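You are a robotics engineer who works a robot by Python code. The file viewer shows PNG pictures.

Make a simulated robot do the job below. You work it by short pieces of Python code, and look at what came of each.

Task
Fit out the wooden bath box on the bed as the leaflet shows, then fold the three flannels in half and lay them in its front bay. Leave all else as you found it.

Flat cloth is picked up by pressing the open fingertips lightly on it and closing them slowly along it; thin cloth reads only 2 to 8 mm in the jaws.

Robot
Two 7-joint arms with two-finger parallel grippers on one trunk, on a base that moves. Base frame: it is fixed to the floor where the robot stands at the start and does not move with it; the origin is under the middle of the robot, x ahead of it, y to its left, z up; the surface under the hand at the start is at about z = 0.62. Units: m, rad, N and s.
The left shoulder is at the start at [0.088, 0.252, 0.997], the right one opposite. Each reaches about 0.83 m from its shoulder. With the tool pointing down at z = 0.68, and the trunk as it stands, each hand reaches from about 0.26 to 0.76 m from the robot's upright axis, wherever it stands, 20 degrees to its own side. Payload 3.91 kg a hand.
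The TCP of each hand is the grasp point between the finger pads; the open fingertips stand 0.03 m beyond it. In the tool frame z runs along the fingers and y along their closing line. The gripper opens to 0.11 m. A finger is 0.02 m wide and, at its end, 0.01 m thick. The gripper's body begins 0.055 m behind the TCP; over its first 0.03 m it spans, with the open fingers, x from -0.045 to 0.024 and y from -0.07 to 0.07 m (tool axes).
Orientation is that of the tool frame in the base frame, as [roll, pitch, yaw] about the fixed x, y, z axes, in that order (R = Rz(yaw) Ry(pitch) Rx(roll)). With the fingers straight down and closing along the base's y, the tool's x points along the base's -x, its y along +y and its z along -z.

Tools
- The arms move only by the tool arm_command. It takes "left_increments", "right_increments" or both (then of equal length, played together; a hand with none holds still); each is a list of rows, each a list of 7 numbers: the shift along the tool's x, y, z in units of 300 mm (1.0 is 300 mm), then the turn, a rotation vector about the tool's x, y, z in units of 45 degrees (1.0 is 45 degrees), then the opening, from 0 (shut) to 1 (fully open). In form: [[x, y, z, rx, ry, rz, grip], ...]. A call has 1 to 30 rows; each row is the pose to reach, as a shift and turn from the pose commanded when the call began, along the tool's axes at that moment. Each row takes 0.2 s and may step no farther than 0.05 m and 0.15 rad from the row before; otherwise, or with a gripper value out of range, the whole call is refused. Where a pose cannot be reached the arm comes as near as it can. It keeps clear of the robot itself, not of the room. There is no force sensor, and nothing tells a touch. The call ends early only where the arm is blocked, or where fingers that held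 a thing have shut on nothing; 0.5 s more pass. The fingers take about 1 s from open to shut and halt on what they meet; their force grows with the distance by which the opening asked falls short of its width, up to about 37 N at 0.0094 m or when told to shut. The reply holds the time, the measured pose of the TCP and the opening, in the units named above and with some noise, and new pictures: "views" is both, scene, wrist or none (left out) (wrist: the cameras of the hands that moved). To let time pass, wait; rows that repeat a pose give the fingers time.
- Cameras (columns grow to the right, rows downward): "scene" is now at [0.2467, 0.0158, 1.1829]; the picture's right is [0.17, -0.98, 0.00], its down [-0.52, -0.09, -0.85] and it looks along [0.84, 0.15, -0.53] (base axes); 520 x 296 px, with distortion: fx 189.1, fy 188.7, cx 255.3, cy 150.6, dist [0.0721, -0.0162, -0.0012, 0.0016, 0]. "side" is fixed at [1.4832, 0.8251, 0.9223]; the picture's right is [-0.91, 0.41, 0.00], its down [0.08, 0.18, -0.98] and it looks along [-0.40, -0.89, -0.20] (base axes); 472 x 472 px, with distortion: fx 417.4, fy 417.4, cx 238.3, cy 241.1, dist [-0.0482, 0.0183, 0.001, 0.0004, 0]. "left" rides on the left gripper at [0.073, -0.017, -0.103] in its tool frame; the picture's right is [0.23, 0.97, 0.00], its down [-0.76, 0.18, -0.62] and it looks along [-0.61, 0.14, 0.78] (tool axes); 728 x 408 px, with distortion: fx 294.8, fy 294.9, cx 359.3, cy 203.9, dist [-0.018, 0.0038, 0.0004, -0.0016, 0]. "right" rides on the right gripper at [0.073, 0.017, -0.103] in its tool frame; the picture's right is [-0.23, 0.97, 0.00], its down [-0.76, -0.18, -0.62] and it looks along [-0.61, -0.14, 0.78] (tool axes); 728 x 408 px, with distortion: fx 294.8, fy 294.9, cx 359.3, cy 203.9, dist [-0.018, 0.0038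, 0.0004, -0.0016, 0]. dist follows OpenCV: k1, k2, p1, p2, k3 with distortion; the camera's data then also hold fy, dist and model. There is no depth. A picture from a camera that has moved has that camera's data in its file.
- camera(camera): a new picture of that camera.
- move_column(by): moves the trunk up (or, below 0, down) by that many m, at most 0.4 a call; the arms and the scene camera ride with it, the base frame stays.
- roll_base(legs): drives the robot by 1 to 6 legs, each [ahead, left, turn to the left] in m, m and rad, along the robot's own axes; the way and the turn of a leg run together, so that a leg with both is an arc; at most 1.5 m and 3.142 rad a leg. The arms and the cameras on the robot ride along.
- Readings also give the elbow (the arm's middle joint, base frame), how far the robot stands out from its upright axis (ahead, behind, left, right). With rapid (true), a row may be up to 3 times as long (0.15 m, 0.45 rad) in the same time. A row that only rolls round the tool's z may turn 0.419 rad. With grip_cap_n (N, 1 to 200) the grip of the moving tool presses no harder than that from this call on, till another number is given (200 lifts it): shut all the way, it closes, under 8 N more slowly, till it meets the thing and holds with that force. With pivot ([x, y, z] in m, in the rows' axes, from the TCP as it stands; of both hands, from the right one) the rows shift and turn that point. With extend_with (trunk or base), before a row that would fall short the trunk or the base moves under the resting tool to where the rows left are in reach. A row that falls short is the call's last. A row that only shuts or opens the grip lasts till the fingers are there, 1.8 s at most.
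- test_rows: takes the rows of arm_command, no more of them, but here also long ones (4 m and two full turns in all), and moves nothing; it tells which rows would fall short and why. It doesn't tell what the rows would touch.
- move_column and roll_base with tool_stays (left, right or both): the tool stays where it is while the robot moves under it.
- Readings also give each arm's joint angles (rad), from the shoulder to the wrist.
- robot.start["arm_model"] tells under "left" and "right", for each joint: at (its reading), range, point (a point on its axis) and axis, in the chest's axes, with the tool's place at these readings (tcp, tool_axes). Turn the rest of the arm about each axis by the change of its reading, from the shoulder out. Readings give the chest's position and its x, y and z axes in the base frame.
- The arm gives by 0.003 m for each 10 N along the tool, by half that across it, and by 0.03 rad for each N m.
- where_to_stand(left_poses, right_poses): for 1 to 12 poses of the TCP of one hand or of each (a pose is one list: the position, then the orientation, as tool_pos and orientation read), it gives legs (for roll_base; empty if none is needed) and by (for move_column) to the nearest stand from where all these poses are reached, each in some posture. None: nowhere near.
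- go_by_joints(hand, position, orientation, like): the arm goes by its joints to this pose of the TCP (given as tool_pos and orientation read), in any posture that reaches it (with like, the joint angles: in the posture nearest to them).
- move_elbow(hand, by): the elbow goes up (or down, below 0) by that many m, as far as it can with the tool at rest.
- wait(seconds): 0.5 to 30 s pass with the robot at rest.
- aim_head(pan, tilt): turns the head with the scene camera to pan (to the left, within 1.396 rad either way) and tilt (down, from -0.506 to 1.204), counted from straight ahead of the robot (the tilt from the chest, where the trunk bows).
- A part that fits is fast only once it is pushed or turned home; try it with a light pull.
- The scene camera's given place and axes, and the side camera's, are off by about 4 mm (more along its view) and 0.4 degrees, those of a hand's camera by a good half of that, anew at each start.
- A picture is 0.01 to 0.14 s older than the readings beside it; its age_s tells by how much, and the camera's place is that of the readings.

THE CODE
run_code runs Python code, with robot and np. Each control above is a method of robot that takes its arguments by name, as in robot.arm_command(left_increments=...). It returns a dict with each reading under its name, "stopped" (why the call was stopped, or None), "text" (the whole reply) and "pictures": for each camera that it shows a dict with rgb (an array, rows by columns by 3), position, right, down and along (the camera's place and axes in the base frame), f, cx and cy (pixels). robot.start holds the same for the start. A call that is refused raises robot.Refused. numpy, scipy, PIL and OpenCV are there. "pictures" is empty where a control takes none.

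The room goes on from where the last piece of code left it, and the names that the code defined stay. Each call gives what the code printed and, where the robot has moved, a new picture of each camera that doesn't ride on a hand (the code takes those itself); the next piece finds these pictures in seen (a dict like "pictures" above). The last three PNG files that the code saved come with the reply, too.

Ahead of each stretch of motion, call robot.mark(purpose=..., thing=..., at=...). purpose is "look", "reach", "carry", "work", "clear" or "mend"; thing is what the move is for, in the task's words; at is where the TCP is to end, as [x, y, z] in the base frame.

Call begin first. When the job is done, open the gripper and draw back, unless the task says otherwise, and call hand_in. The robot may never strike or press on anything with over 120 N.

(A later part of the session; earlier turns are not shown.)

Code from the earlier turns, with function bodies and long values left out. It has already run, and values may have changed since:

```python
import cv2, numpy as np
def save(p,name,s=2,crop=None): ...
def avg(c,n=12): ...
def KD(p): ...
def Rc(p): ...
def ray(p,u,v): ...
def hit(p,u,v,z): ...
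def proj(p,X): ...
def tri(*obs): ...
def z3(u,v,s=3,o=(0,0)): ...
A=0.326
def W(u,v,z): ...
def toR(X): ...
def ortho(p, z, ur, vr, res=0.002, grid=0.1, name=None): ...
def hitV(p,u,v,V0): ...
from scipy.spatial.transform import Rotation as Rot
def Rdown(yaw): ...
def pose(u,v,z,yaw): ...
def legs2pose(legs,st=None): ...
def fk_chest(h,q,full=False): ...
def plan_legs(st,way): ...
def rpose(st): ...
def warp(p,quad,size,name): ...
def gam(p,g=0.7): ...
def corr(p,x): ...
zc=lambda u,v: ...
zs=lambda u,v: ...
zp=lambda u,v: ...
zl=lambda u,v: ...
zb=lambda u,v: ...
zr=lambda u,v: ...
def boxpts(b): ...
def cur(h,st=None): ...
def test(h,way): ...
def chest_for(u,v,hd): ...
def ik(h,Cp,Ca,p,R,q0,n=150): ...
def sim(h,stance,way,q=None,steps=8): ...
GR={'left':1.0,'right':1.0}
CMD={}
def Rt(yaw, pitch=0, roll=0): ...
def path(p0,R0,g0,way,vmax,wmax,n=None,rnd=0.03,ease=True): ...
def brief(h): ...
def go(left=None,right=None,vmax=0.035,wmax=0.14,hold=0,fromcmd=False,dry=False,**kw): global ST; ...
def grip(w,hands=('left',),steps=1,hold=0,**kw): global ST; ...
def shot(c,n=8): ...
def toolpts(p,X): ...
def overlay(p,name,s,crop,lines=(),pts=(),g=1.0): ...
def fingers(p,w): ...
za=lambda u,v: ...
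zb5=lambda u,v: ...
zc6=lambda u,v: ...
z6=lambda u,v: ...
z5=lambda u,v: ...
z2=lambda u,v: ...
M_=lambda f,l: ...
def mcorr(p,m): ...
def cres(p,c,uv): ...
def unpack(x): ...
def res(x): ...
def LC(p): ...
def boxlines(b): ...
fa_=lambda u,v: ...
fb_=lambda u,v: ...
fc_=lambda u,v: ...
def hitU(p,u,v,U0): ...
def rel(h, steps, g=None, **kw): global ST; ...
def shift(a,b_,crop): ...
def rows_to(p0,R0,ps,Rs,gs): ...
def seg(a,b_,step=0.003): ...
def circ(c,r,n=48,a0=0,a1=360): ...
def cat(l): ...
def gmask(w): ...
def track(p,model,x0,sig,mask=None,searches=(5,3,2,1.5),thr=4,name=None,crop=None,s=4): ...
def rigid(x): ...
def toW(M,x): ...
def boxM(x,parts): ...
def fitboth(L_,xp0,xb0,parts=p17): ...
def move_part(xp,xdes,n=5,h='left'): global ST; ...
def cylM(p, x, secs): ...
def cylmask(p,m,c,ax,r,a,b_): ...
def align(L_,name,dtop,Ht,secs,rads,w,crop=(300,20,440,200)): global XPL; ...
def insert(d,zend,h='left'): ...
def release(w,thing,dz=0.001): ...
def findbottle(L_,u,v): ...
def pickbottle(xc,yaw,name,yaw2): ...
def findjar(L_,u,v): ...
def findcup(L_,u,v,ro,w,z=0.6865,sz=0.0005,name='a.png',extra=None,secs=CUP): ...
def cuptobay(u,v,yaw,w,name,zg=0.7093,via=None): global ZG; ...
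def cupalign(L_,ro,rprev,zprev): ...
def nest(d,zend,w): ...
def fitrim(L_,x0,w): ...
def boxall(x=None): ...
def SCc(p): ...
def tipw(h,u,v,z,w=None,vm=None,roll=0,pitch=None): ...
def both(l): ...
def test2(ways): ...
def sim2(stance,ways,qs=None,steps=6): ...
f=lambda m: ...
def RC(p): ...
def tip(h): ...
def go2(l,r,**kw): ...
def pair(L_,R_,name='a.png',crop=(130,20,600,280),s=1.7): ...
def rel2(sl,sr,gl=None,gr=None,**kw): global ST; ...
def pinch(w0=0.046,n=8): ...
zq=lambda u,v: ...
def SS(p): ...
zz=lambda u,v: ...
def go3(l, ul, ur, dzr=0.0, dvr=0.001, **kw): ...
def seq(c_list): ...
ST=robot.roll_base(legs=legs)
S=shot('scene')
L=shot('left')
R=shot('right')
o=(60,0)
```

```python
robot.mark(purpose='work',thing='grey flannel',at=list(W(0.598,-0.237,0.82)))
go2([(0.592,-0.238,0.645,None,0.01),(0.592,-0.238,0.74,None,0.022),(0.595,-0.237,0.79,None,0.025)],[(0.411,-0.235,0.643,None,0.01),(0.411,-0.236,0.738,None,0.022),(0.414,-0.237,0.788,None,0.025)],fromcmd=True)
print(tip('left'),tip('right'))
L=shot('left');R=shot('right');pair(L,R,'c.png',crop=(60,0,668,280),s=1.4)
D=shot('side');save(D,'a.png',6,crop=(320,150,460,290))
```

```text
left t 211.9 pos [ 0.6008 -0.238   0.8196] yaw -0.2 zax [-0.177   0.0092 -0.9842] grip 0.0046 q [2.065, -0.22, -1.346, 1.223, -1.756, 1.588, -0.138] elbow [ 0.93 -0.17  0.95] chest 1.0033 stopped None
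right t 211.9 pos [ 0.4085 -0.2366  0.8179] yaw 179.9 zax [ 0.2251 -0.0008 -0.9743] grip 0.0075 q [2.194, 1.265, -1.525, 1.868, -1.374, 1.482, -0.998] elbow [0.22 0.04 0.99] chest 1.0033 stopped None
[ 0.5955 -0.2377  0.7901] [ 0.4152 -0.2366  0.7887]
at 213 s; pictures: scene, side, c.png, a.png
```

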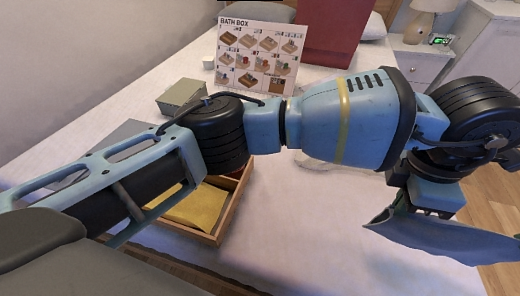

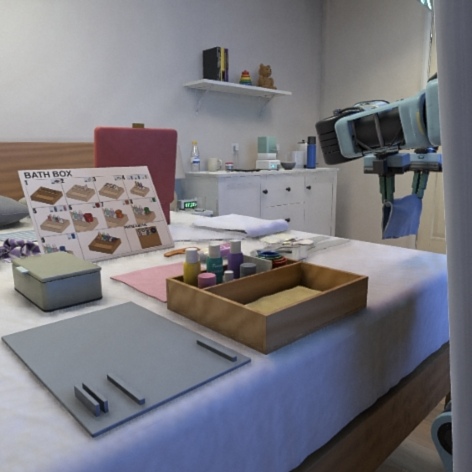

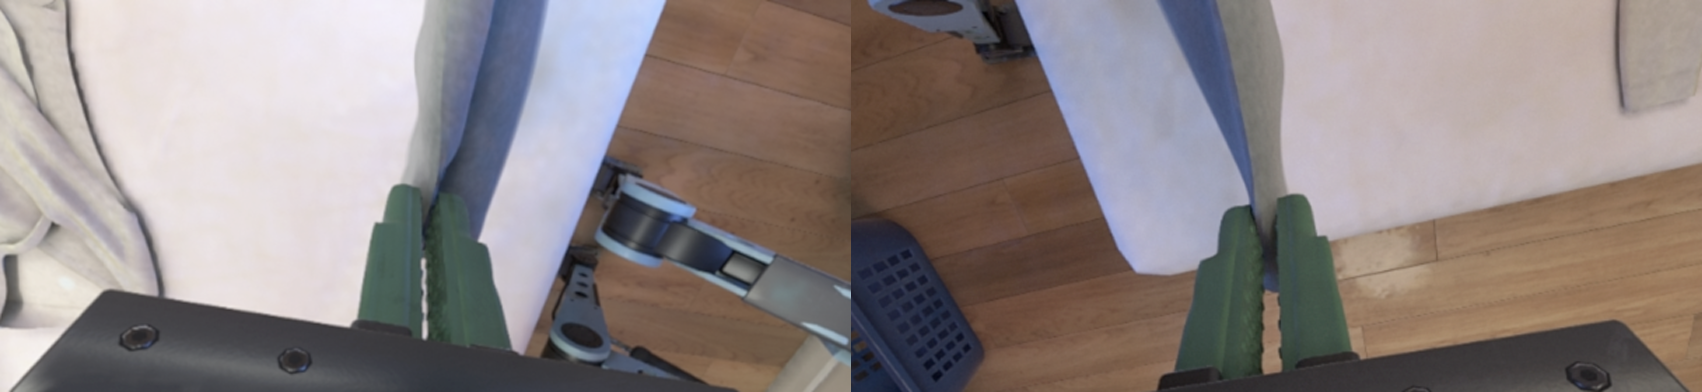

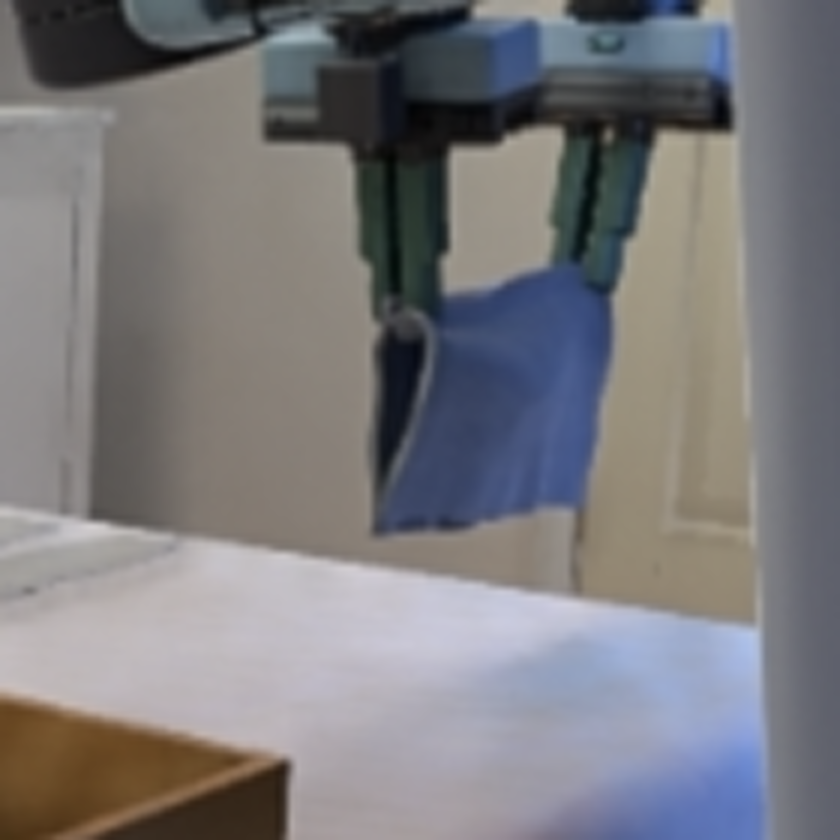

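```python
robot.mark(purpose='carry',thing='grey flannel',at=list(W(1.179,-0.13,0.68)))
l=[(-0.50,-0.23,0.815,None,0.025),(-0.25,-0.222,0.822,None,0.038),(-0.06,-0.222,0.82,None,0.032),(-0.01,-0.228,0.808,None,0.02),(0,-0.237,0.785,None,0.015),(0,-0.24,0.76,None,0.012)]
go3(l,1.175,0.993,dzr=-0.002,dvr=0.0,fromcmd=True)
print(tip('left'),tip('right'))
L=shot('left');R=shot('right');pair(L,R,'c.png',crop=(60,0,668,280),s=1.4)
D=shot('side');save(D,'a.png',5,crop=(170,190,380,350));S=shot('scene');save(S,'b.png',5,crop=(70,120,280,270))
```

```text
TEST 24 right hand would fall short: row 20, 21, 22, 23, 24 (row 20: the arm would meet the robot's body; short by 0.008 m and 0.0 rad; no clear posture reaches the last pose from here; it does with the base -0.071 m ahead and 0.071 to the left and the trunk moved by -0.15; with extend_with the robot looks for a place from which the rows are in reach)
Traceback (most recent call last):
  File "code103", line 3, in <module>
    go3(l,1.175,0.993,dzr=-0.002,dvr=0.0,fromcmd=True)
    ~~~^^^^^^^^^^^^^^^^^^^^^^^^^^^^^^^^^^^^^^^^^^^^^^^
  File "code86", line 4, in go3
    go2([(ul+a[0],a[1],a[2],*a[3:]) for a in l],[(ur+a[0],a[1]+dvr,a[2]+dzr,*a[3:]) for a in l],**kw)
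    ~~~^^^^^^^^^^^^^^^^^^^^^^^^^^^^^^^^^^^^^^^^^^^^^^^^^^^^^^^^^^^^^^^^^^^^^^^^^^^^^^^^^^^^^^^^^^^^^^
  File "code81", line 4, in go2
    def go2(l,r,**kw):go(left=[tipw('left',*a) for a in l],right=[tipw('right',*a) for a in r],**kw)
                      ~~^^^^^^^^^^^^^^^^^^^^^^^^^^^^^^^^^^^^^^^^^^^^^^^^^^^^^^^^^^^^^^^^^^^^^^^^^^^^
  File "code20", line 48, in go
    raise RuntimeError('not in reach')
RuntimeError: not in reach
at 213 s; pictures: scene, side
```

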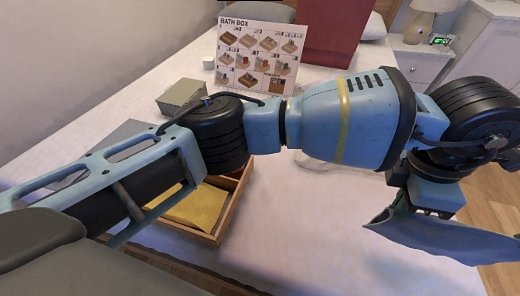

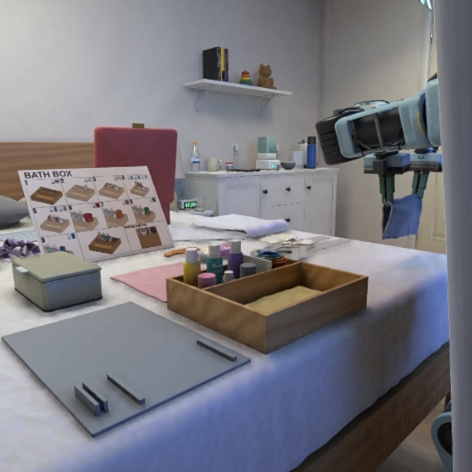

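```python
def test_at(stc,ways,pre=None):
    x,y,h=ST['robot x, y, heading'];c0=np.array([x,y,0]);c1=W(stc[0],stc[1],0);h1=np.radians(stc[2])+A
    Rz=Rot.from_euler('z',h-h1).as_matrix()
    args={}
    for hd,wy in ways.items():
        p0,R0=cur(hd);args[hd+'_increments']=rows_to(p0,R0,[c0+Rz@(W(*w[0])-c1) for w in wy],[Rz@w[1] for w in wy],[GR[hd]]*len(wy))
    print(stc,robot.test_rows(**args)['text'])
print([ (j['range']) for j in robot.start['arm_model']['left']['joints']] if 'joints' in robot.start['arm_model']['left'] else robot.start['arm_model']['left'])
bay=[(1.084,0.091,-0.222,0.82),(1.084,0.091,-0.24,0.76),(1.084,0.091,-0.18,0.71),(1.084,0.091,-0.128,0.65)]
for stc in ((0.95,0.235,-85),(0.95,0.235,-88),(0.93,0.235,-85),(0.90,0.235,-90),(0.86,0.235,-91)):
    test_at(stc,both(bay))
sim2((0.95,0.235,-85),both(bay))
```

```text
{'at': [2.32024, 0.92031, -1.52943, 1.79664, -1.47027, 1.68564, -2.25689], 'range': [[-1.15192, 2.96706], [-0.40143, 2.56563], [-2.56563, 2.56563], [0.03491, 2.51327], [-2.86234, 2.86234], [-2.00713, 2.00713], [-3.00197, 3.00197]], 'point': [[0.02, 0.182, 0.0], [0.02, 0.252, 0.0], [0.0643, 0.3315, 0.0412], [0.1841, 0.4987, 0.1544], [0.2441, 0.4424, 0.2161], [0.3362, 0.282, 0.3132], [0.3686, 0.282, 0.2689]], 'axis': [[0.0, -1.0, 0.0], [-0.6813, 0.0, 0.732], [-0.4433, -0.7958, -0.4125], [0.7048, -0.0251, -0.709], [-0.4405, 0.7678, -0.4651], [0.624, 0.6344, 0.4563], [-0.5907, 0.0006, 0.8069]], 'slides': [False, False, False, False, False, False, False], 'tcp': [0.4484, 0.2819, 0.1599], 'tool_axes': [[-0.8069, -0.0011, -0.5907], [-0.0005, 1.0, -0.0011], [0.5907, -0.0006, -0.8069]]}
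(0.95, 0.235, -85) every row is in reach
(0.95, 0.235, -88) every row is in reach
(0.93, 0.235, -85) every row is in reach
(0.9, 0.235, -90) every row is in reach
(0.86, 0.235, -91) every row is in reach
left [ 1.1802 -0.222   0.8495] err 0.0000 [ 1.96  0.82 -1.15  2.   -1.52  1.71 -0.5 ] elbow [ 1.45 -0.05  0.95]
left [ 1.1802 -0.24    0.7895] err 0.0002 [ 1.87  0.81 -1.21  1.94 -1.64  1.62 -0.57] elbow [ 1.45 -0.05  0.92]
left [ 1.1802 -0.18    0.7395] err 0.0000 [ 1.74  0.91 -1.26  2.15 -1.75  1.52 -0.48] elbow [ 1.47 -0.01  0.9 ]
left [ 1.1802 -0.128   0.6795] err 0.0000 [ 1.6   0.98 -1.34  2.27 -1.93  1.4  -0.42] elbow [1.48 0.02 0.88]
right [ 0.9863 -0.222   0.8492] err 0.0000 [ 2.28  0.39 -1.53  1.89 -1.49  1.38  0.02] elbow [ 0.64 -0.2   1.02]
right [ 0.9863 -0.24    0.7892] err 0.0002 [ 2.18  0.38 -1.61  1.83 -1.59  1.31 -0.04] elbow [ 0.64 -0.2   0.99]
right [ 0.9863 -0.18    0.7392] err 0.0000 [ 2.11  0.38 -1.69  2.01 -1.75  1.24  0.16] elbow [ 0.64 -0.2   0.96]
right [ 0.9863 -0.128   0.6792] err 0.0000 [ 1.99  0.35 -1.8   2.1  -1.96  1.2   0.33] elbow [ 0.65 -0.19  0.92]
at 213 s; pictures: scene, side
```

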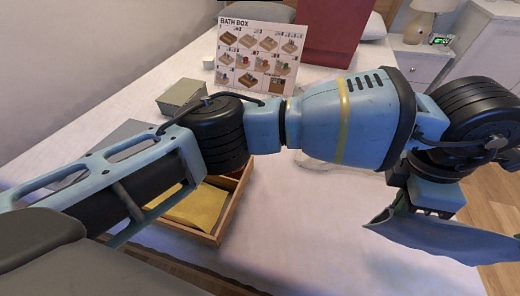

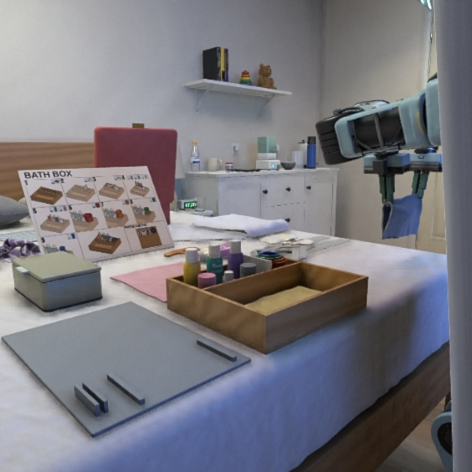

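```python
def pw(l,tl,tr):
    return {'left':[tipw('left',c+hf,v,z,None,None,0,tl) for c,hf,v,z in l],'right':[tipw('right',c-hf,v,z,None,None,0,tr) for c,hf,v,z in l]}
pk=[(1.1,0.091,-0.25,0.78),(1.113,0.091,-0.435,0.78),(1.113,0.091,-0.435,0.62),(1.113,0.091,-0.435,0.88),(0.80,0.091,-0.42,0.88),(0.80,0.091,-0.36,0.82),(0.80,0.091,-0.15,0.64),(0.80,0.091,-0.24,0.62),(0.80,0.091,-0.24,0.82)]
for stc in ((0.95,0.233,-85),(0.95,0.233,-87),(0.96,0.233,-86),(0.94,0.233,-85)):
    for tr in (13,18,22):
        print(tr,end=' ');test_at(stc,pw(pk,10,tr))
sim2((0.95,0.233,-85),pw(pk,10,18));None
```

```text
13 (0.95, 0.233, -85) left hand would fall short: row 5, 6 (row 5: the arm would meet the robot's body; short by 0.066 m and 0.0 rad; another posture of the arm reaches the last pose; with extend_with the robot looks for a place from which the rows are in reach)
18 (0.95, 0.233, -85) left hand would fall short: row 5, 6 (row 5: the arm would meet the robot's body; short by 0.066 m and 0.0 rad; another posture of the arm reaches the last pose; with extend_with the robot looks for a place from which the rows are in reach)
22 (0.95, 0.233, -85) left hand would fall short: row 5, 6 (row 5: the arm would meet the robot's body; short by 0.066 m and 0.0 rad; another posture of the arm reaches the last pose; with extend_with the robot looks for a place from which the rows are in reach)
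13 (0.95, 0.233, -87) left hand would fall short: row 5 (row 5: the arm would meet the robot's body; short by 0.039 m and 0.0 rad; another posture of the arm reaches the last pose; with extend_with the robot looks for a place from which the rows are in reach)
right hand would fall short: row 3 (row 3: the arm is stretched; short by 0.01 m and 0.0 rad; another posture of the arm reaches the last pose; with extend_with the robot looks for a place from which the rows are in reach)
18 (0.95, 0.233, -87) left hand would fall short: row 5 (row 5: the arm would meet the robot's body; short by 0.039 m and 0.0 rad; another posture of the arm reaches the last pose; with extend_with the robot looks for a place from which the rows are in reach)
22 (0.95, 0.233, -87) left hand would fall short: row 5 (row 5: the arm would meet the robot's body; short by 0.039 m and 0.0 rad; another posture of the arm reaches the last pose; with extend_with the robot looks for a place from which the rows are in reach)
13 (0.96, 0.233, -86) left hand would fall short: row 5, 6 (row 5: the arm would meet the robot's body; short by 0.063 m and 0.0 rad; another posture of the arm reaches the last pose; with extend_with the robot looks for a place from which the rows are in reach)
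18 (0.96, 0.233, -86) left hand would fall short: row 5, 6 (row 5: the arm would meet the robot's body; short by 0.063 m and 0.0 rad; another posture of the arm reaches the last pose; with extend_with the robot looks for a place from which the rows are in reach)
22 (0.96, 0.233, -86) left hand would fall short: row 5, 6 (row 5: the arm would meet the robot's body; short by 0.063 m and 0.0 rad; another posture of the arm reaches the last pose; with extend_with the robot looks for a place from which the rows are in reach)
13 (0.94, 0.233, -85) left hand would fall short: row 5 (row 5: the arm would meet the robot's body; short by 0.056 m and 0.0 rad; another posture of the arm reaches the last pose; with extend_with the robot looks for a place from which the rows are in reach)
18 (0.94, 0.233, -85) left hand would fall short: row 5 (row 5: the arm would meet the robot's body; short by 0.056 m and 0.0 rad; another posture of the arm reaches the last pose; with extend_with the robot looks for a place from which the rows are in reach)
22 (0.94, 0.233, -85) left hand would fall short: row 5 (row 5: the arm would meet the robot's body; short by 0.056 m and 0.0 rad; another posture of the arm reaches the last pose; with extend_with the robot looks for a place from which the rows are in reach)
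left [ 1.1962 -0.25    0.8095] err 0.0000 [ 1.92  0.83 -1.21  1.91 -1.59  1.64 -0.62] elbow [ 1.46 -0.05  0.94]
left [ 1.2092 -0.435   0.8095] err 0.0000 [ 2.08  0.37 -1.26  0.87 -1.67  1.64 -1.17] elbow [ 1.33 -0.14  0.96]
left [ 1.2092 -0.435   0.6495] err 0.0000 [ 1.86  0.27 -1.3   0.65 -1.73  1.37 -1.33] elbow [ 1.3  -0.14  0.89]
left [ 1.2092 -0.435   0.9095] err 0.0001 [ 2.24  0.32 -1.23  0.78 -1.63  1.79 -1.18] elbow [ 1.32 -0.15  1.02]
left [ 0.8962 -0.42    0.9095] err 0.0726 [ 2.34 -0.35 -1.25  0.25 -1.66  1.65 -0.98] elbow [ 1.08 -0.13  1.05]
left [ 0.8962 -0.36    0.8495] err 0.0000 [ 2.15 -0.15 -1.31  0.92 -1.67  1.61 -0.61] elbow [ 1.16 -0.16  0.99]
left [ 0.8962 -0.15    0.6695] err 0.0000 [ 1.78  0.1  -1.59  1.8  -1.99  1.43  0.04] elbow [ 1.24 -0.13  0.86]
left [ 0.8962 -0.24    0.6495] err 0.0000 [ 1.8   0.04 -1.56  1.45 -1.92  1.35 -0.25] elbow [ 1.22 -0.14  0.86]
left [ 0.8962 -0.24    0.8495] err 0.0000 [ 2.09  0.03 -1.32  1.56 -1.66  1.65 -0.16] elbow [ 1.22 -0.16  0.96]
right [ 0.9997 -0.25    0.8085] err 0.0000 [ 2.18  0.39 -1.56  1.81 -1.56  1.26 -0.07] elbow [ 0.64 -0.2   0.99]
right [ 1.0127 -0.435   0.8085] err 0.0000 [ 2.17  0.05 -1.51  0.8  -1.42  1.36 -0.76] elbow [ 0.75 -0.21  0.98]
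right [ 1.0127 -0.435   0.6485] err 0.0001 [ 1.92 -0.07 -1.56  0.51 -1.47  1.16 -0.97] elbow [ 0.79 -0.19  0.9 ]
right [ 1.0127 -0.435   0.9085] err 0.0001 [ 2.32  0.02 -1.45  0.72 -1.36  1.52 -0.76] elbow [ 0.76 -0.2   1.04]
right [ 0.6997 -0.42    0.9085] err 0.0000 [ 2.29  0.79 -1.42  1.23 -1.31  1.63 -1.  ] elbow [ 0.51 -0.15  1.02]
right [ 0.6997 -0.36    0.8485] err 0.0000 [ 2.18  0.97 -1.44  1.59 -1.34  1.49 -0.87] elbow [ 0.47 -0.11  0.99]
right [ 0.6997 -0.15    0.6685] err 0.0000 [ 1.8   1.36 -1.67  2.3  -1.8   0.99 -0.55] elbow [0.4  0.01 0.95]
right [ 0.6997 -0.24    0.6485] err 0.0000 [ 1.82  1.17 -1.64  1.96 -1.65  1.01 -0.73] elbow [ 0.43 -0.05  0.93]
right [ 0.6997 -0.24    0.8485] err 0.0000 [ 2.17  1.25 -1.42  2.09 -1.33  1.43 -0.64] elbow [ 0.41 -0.03  0.99]
at 213 s; pictures: scene, side
```

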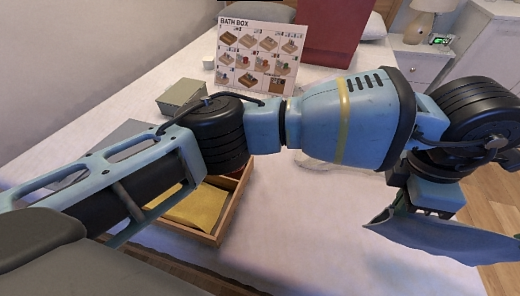

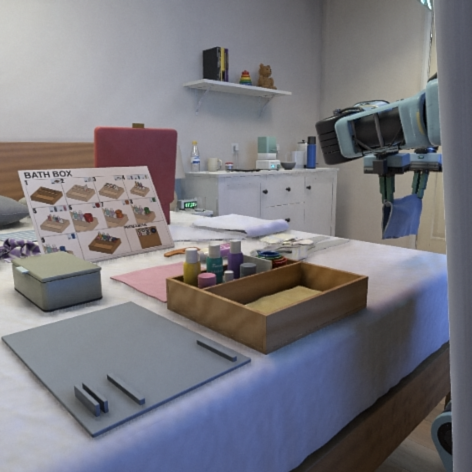

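```python
robot.mark(purpose='carry',thing='grey flannel',at=list(W(1.179,-0.13,0.68)))
legs=plan_legs(ST['robot x, y, heading'],[(0.95,0.233,-86)]);print(legs)
ST=robot.roll_base(legs=legs);print(rpose(ST),ST['stopped']);brief('left');brief('right');print(tip('left'),tip('right'))
S=shot('scene');save(S,'a.png',2.5)
L=shot('left');R=shot('right');pair(L,R,'c.png',crop=(0,0,728,408),s=1.2)
```

```text
[[0.01013711610244947, 0.1620756516873614, 0.09501684328487658]]
(0.95, 0.233, -85.7) None
left t 215.2 pos [ 0.8086 -0.2611  0.8196] yaw 5.2 zax [-0.1751 -0.0075 -0.9845] grip 0.0046 q [2.065, -0.22, -1.344, 1.222, -1.756, 1.588, -0.14] elbow [ 1.13 -0.16  0.96] chest 1.0034 stopped None
right t 215.2 pos [ 0.6168 -0.2781  0.8174] yaw -174.6 zax [ 0.2241  0.0208 -0.9743] grip 0.0074 q [2.194, 1.265, -1.527, 1.868, -1.374, 1.482, -0.998] elbow [ 0.41 -0.02  0.99] chest 1.0034 stopped None
[ 0.8033 -0.2613  0.7901] [ 0.6236 -0.2775  0.7882]
at 215 s; pictures: scene, side, a.png, c.png
```

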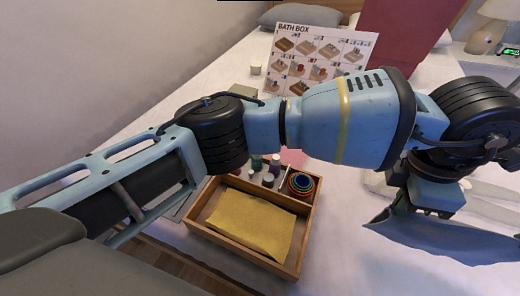

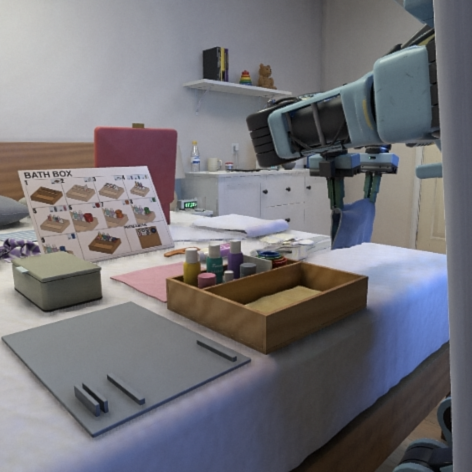

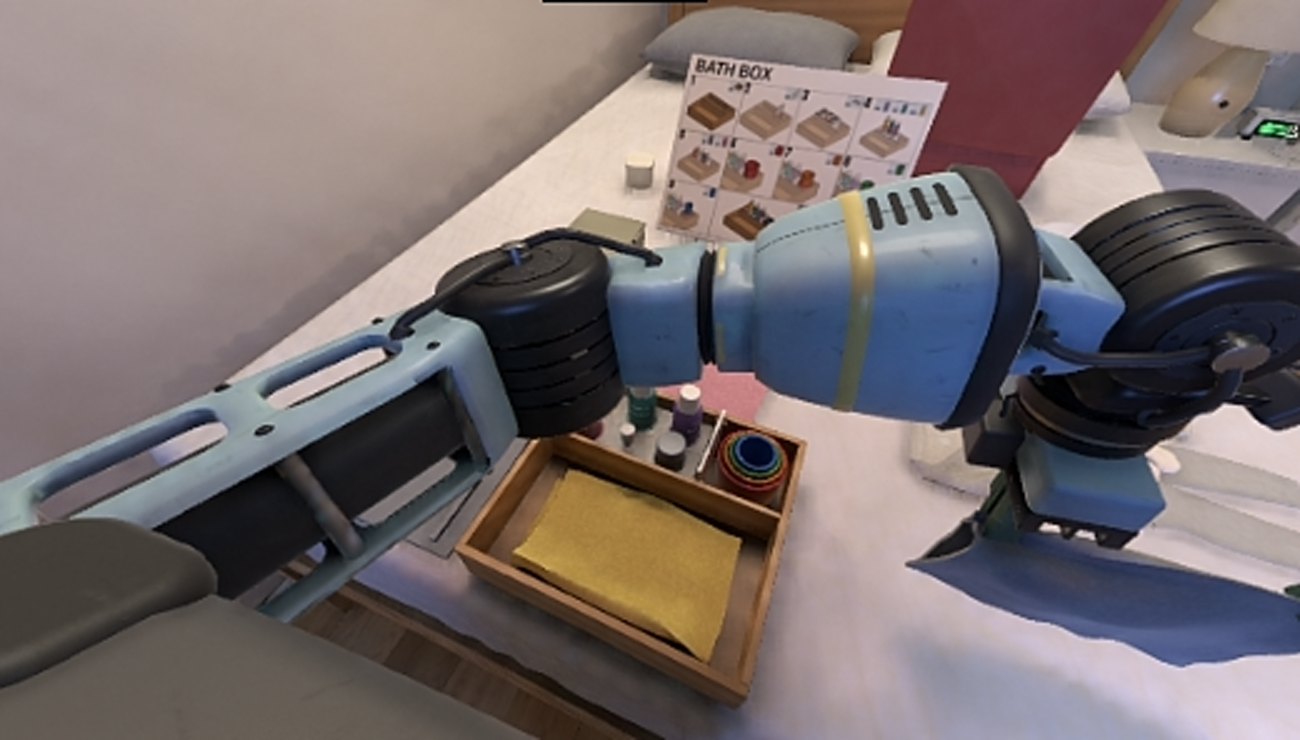

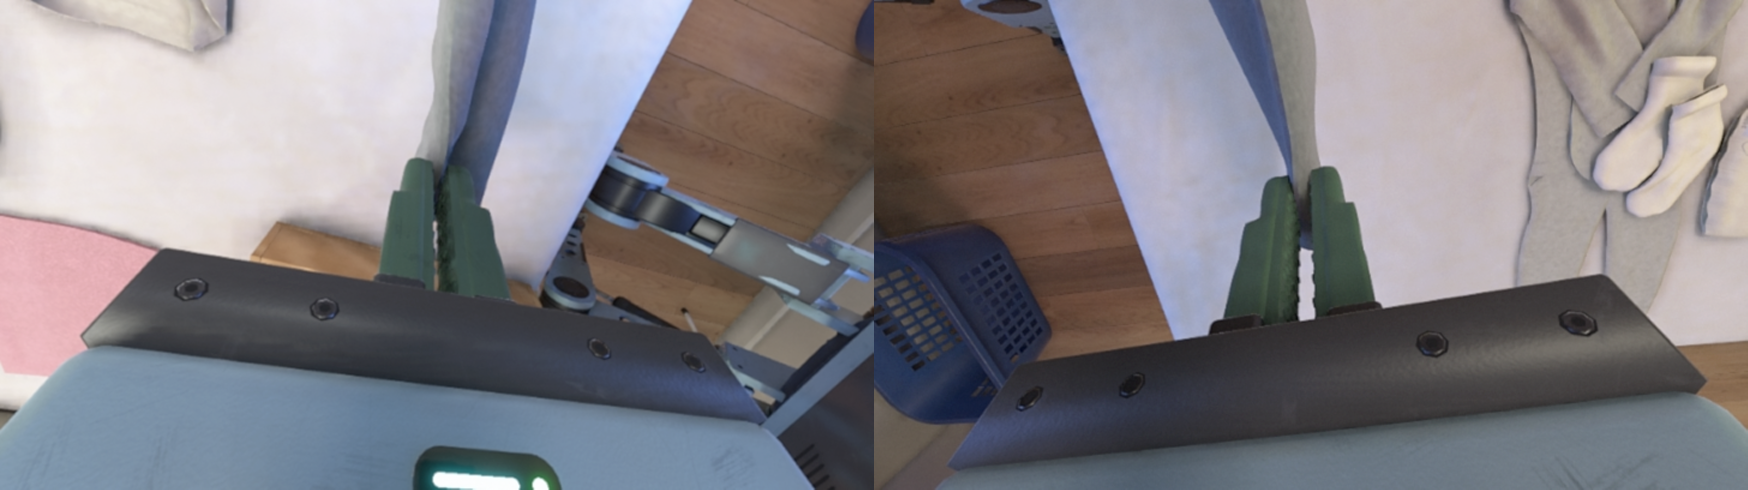

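```python
l=[(-0.30,-0.232,0.815,None,0.022),(-0.18,-0.222,0.82,None,0.032),(-0.06,-0.222,0.82,None,0.03),(-0.01,-0.228,0.808,None,0.02),(0,-0.237,0.785,None,0.015),(0,-0.24,0.76,None,0.012)]
go3(l,1.175,0.993,dzr=-0.002,dvr=0.0)
print(tip('left'),tip('right'))
L=shot('left');R=shot('right');pair(L,R,'c.png',crop=(60,0,668,280),s=1.4)
D=shot('side');save(D,'a.png',5,crop=(170,190,380,350));S=shot('scene');save(S,'b.png',5,crop=(150,130,360,290))
```

```text
left t 219.7 pos [ 1.1805 -0.24    0.7891] yaw 0.1 zax [-0.179  -0.0019 -0.9838] grip 0.0046 q [1.841, 0.836, -1.166, 1.981, -1.648, 1.63, -0.546] elbow [ 1.45 -0.05  0.92] chest 1.0028 stopped None
right t 219.7 pos [ 0.9876 -0.2405  0.7869] yaw 179.9 zax [ 0.2251  0.0014 -0.9743] grip 0.0074 q [2.175, 0.365, -1.597, 1.831, -1.595, 1.316, -0.035] elbow [ 0.64 -0.2   0.98] chest 1.0028 stopped None
[ 1.1751 -0.2401  0.7596] [ 0.9944 -0.2404  0.7577]
at 220 s; pictures: scene, side, c.png, a.png, b.png
```

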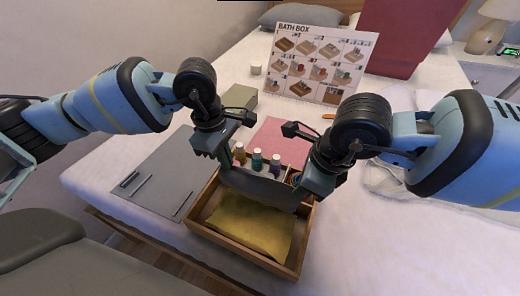

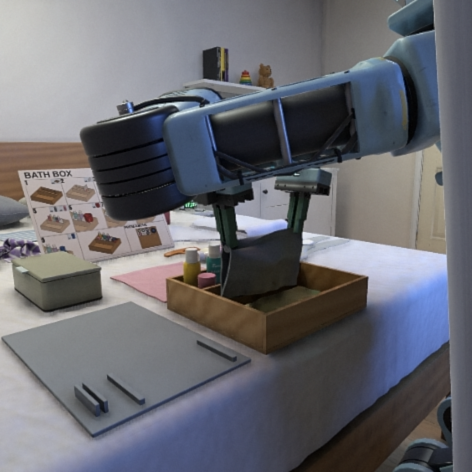

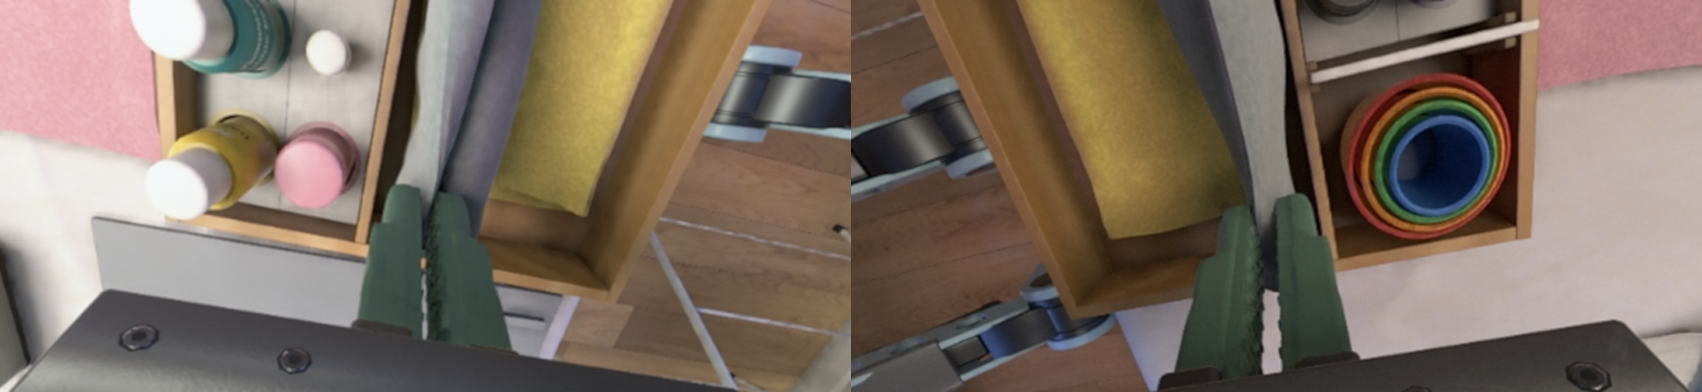

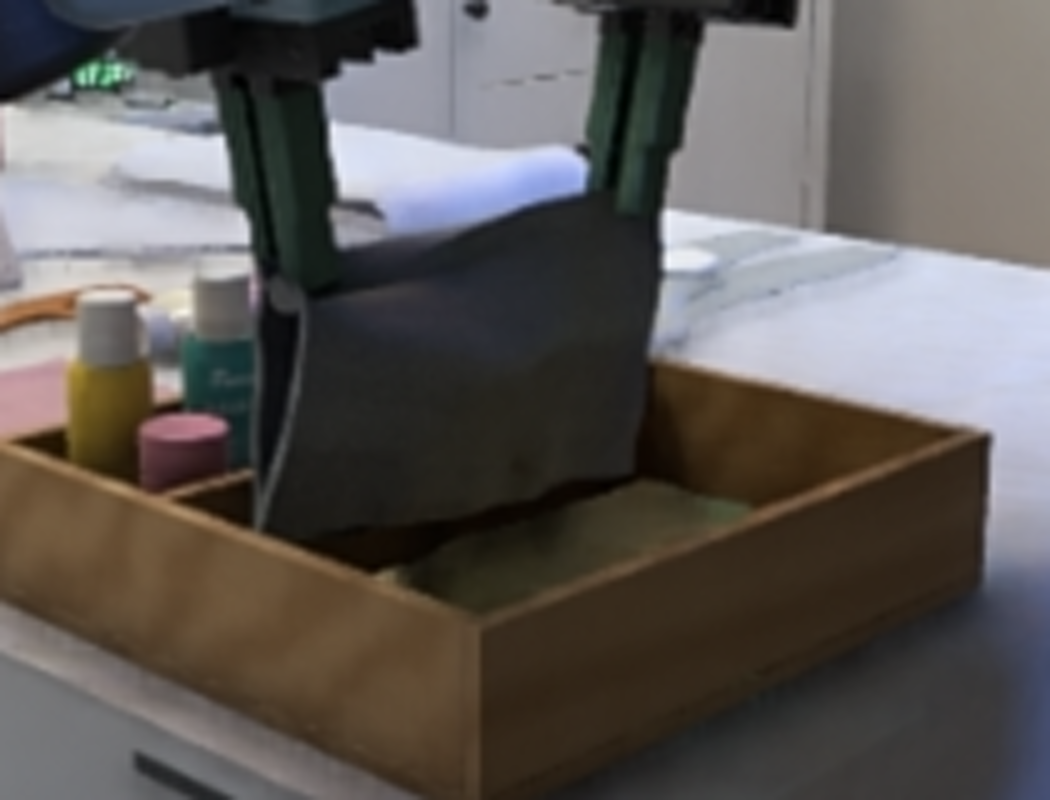

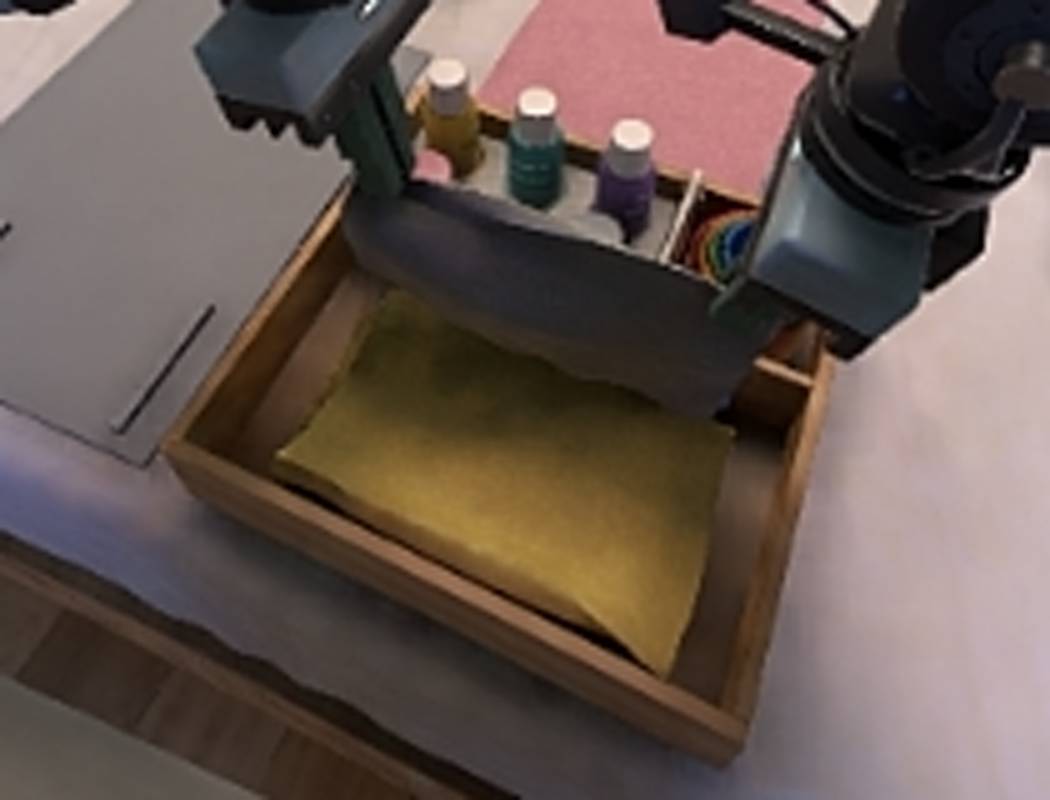

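```python
for n,q in (('L bottom',(300,540)),('mid',(470,512)),('R bottom',(635,476)),('L tip',(305,290)),('R tip',(630,214))):
    print(n,hitV(SS(D),*z3(*q,5,(170,190)),-0.243 if 'tip' not in n else -0.232))
```

```text
L bottom [ 1.1759 -0.243   0.6596]
mid [ 1.0842 -0.243   0.6489]
R bottom [ 0.9796 -0.243   0.6406]
L tip [ 1.1818 -0.232   0.7576]
R tip [ 1.0004 -0.232   0.7612]
at 220 s; pictures: none, as the robot has not moved
```

```python
xl=[(0.006,0.101),(0.018,0.093),(0.037,0.081),(0.060,0.063),(0.083,0.043),(0.099,0.027),(0.106,0.019)]
xr=[(0.007,0.109),(0.019,0.100),(0.038,0.087),(0.061,0.068),(0.085,0.046),(0.102,0.028),(0.109,0.018)]
go2([(1.175,-0.243+x,0.634+h,None,0.014) for x,h in xl],[(0.993,-0.243+x,0.632+h,None,0.014) for x,h in xr],fromcmd=True)
print(tip('left'),tip('right'))
for h in('left','right'):print(toR(cur(h)[0]-CMD[h][0]))
L=shot('left');R=shot('right');pair(L,R,'c.png',crop=(0,0,728,408),s=1.2)
S=shot('scene');save(S,'b.png',5,crop=(150,130,360,290))
```

```text
left t 223.1 pos [ 1.1807 -0.1367  0.6823] yaw 0.0 zax [-0.181  -0.0017 -0.9835] grip 0.0046 q [1.581, 1.004, -1.309, 2.281, -1.922, 1.408, -0.412] elbow [1.49 0.01 0.88] chest 1.0041 stopped None
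right t 223.1 pos [ 0.9875 -0.1339  0.6794] yaw 180.0 zax [ 0.227   0.0016 -0.9739] grip 0.0074 q [1.997, 0.335, -1.794, 2.082, -1.953, 1.201, 0.309] elbow [ 0.65 -0.19  0.92] chest 1.0041 stopped None
[ 1.1753 -0.1368  0.6528] [ 0.9943 -0.1339  0.6502]
[ 0.0005  0.0003 -0.0002]
[0.0013 0.0001 0.0002]
at 223 s; pictures: scene, side, c.png, b.png
```

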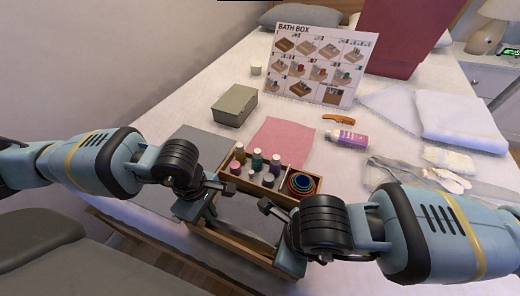

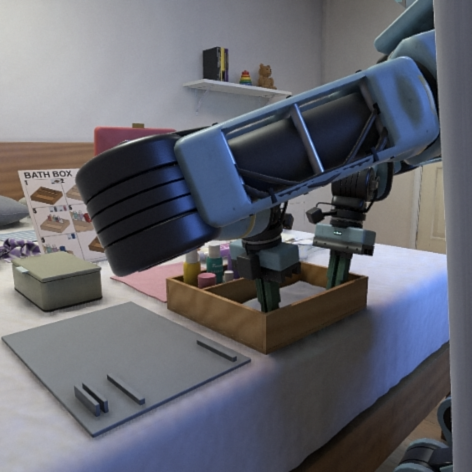

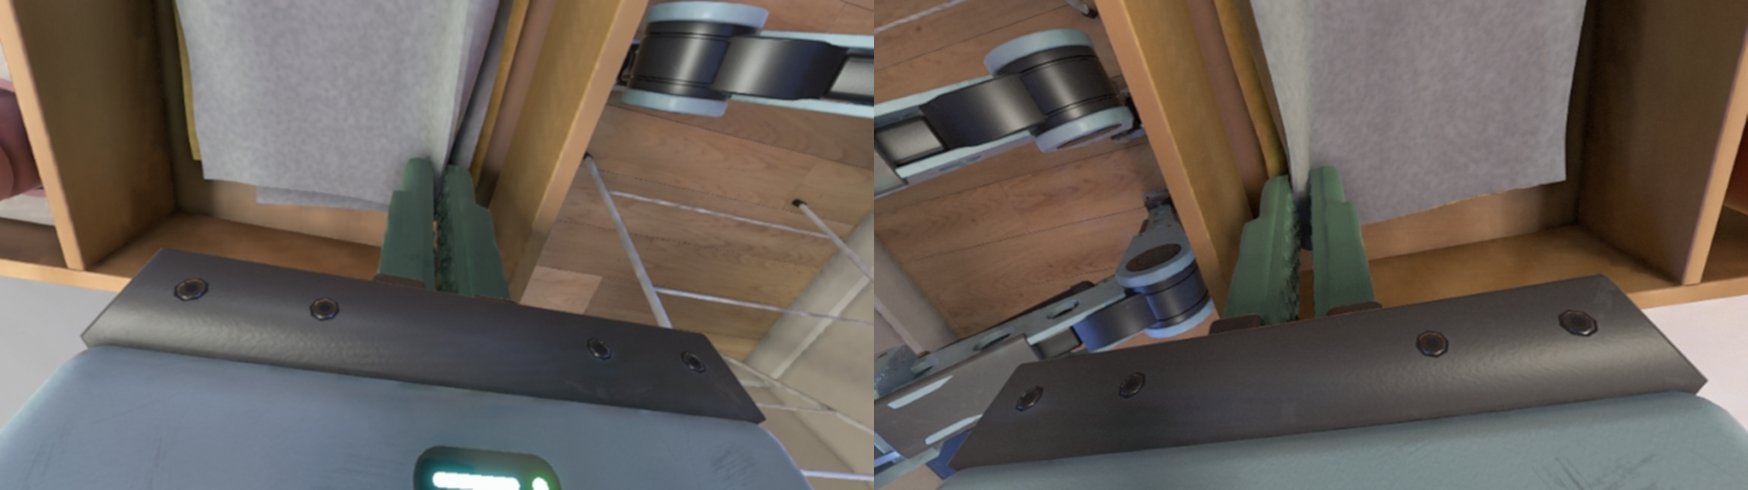

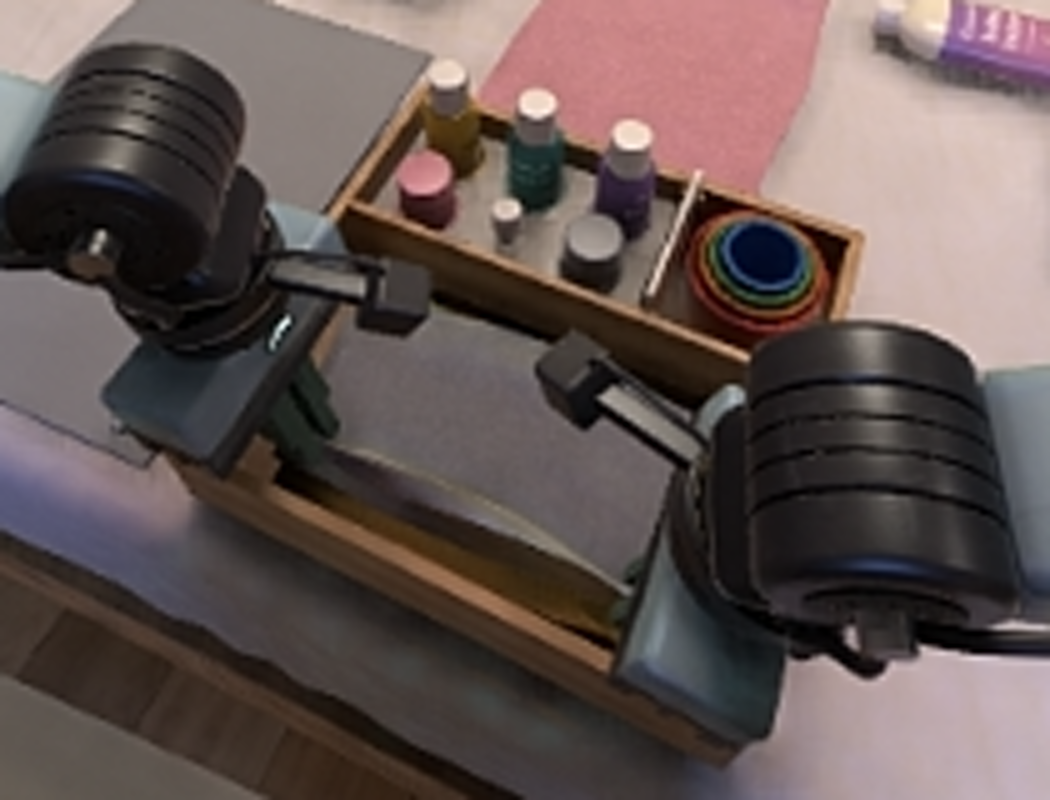

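```python
for n,(u,v),z in (('upper L',(205,178),0.638),('lower L',(257,201),0.634),('yellow',(193,159),0.632),('floor corner L',(178,213),0.626)):
    print(n,toR(hit(LC(L),*z3(u,v,1.2),z)))
for n,(u,v),z in (('upper R',(1565-874,180),0.638),('floor corner R',(1580-874,223),0.626)):
    print(n,toR(hit(RC(R),*z3(u,v,1.2),z)))
L=shot('left',16);R=shot('right',16)
save(gam(L,0.8),'a.png',4,crop=(140,0,480,220)); save(gam(R,0.7),'b.png',4,crop=(260,0,600,220))
S=shot('scene',24);save(gam(S,0.7),'c.png',10,crop=(190,185,300,270))
```

```text
upper L [ 1.199  -0.2363  0.638 ]
lower L [ 1.2074 -0.2151  0.634 ]
yellow [ 1.1934 -0.2441  0.632 ]
floor corner L [ 1.2261 -0.2569  0.626 ]
upper R [ 0.9738 -0.2418  0.638 ]
floor corner R [ 0.9455 -0.2576  0.626 ]
at 223 s; pictures: a.png, b.png, c.png
```

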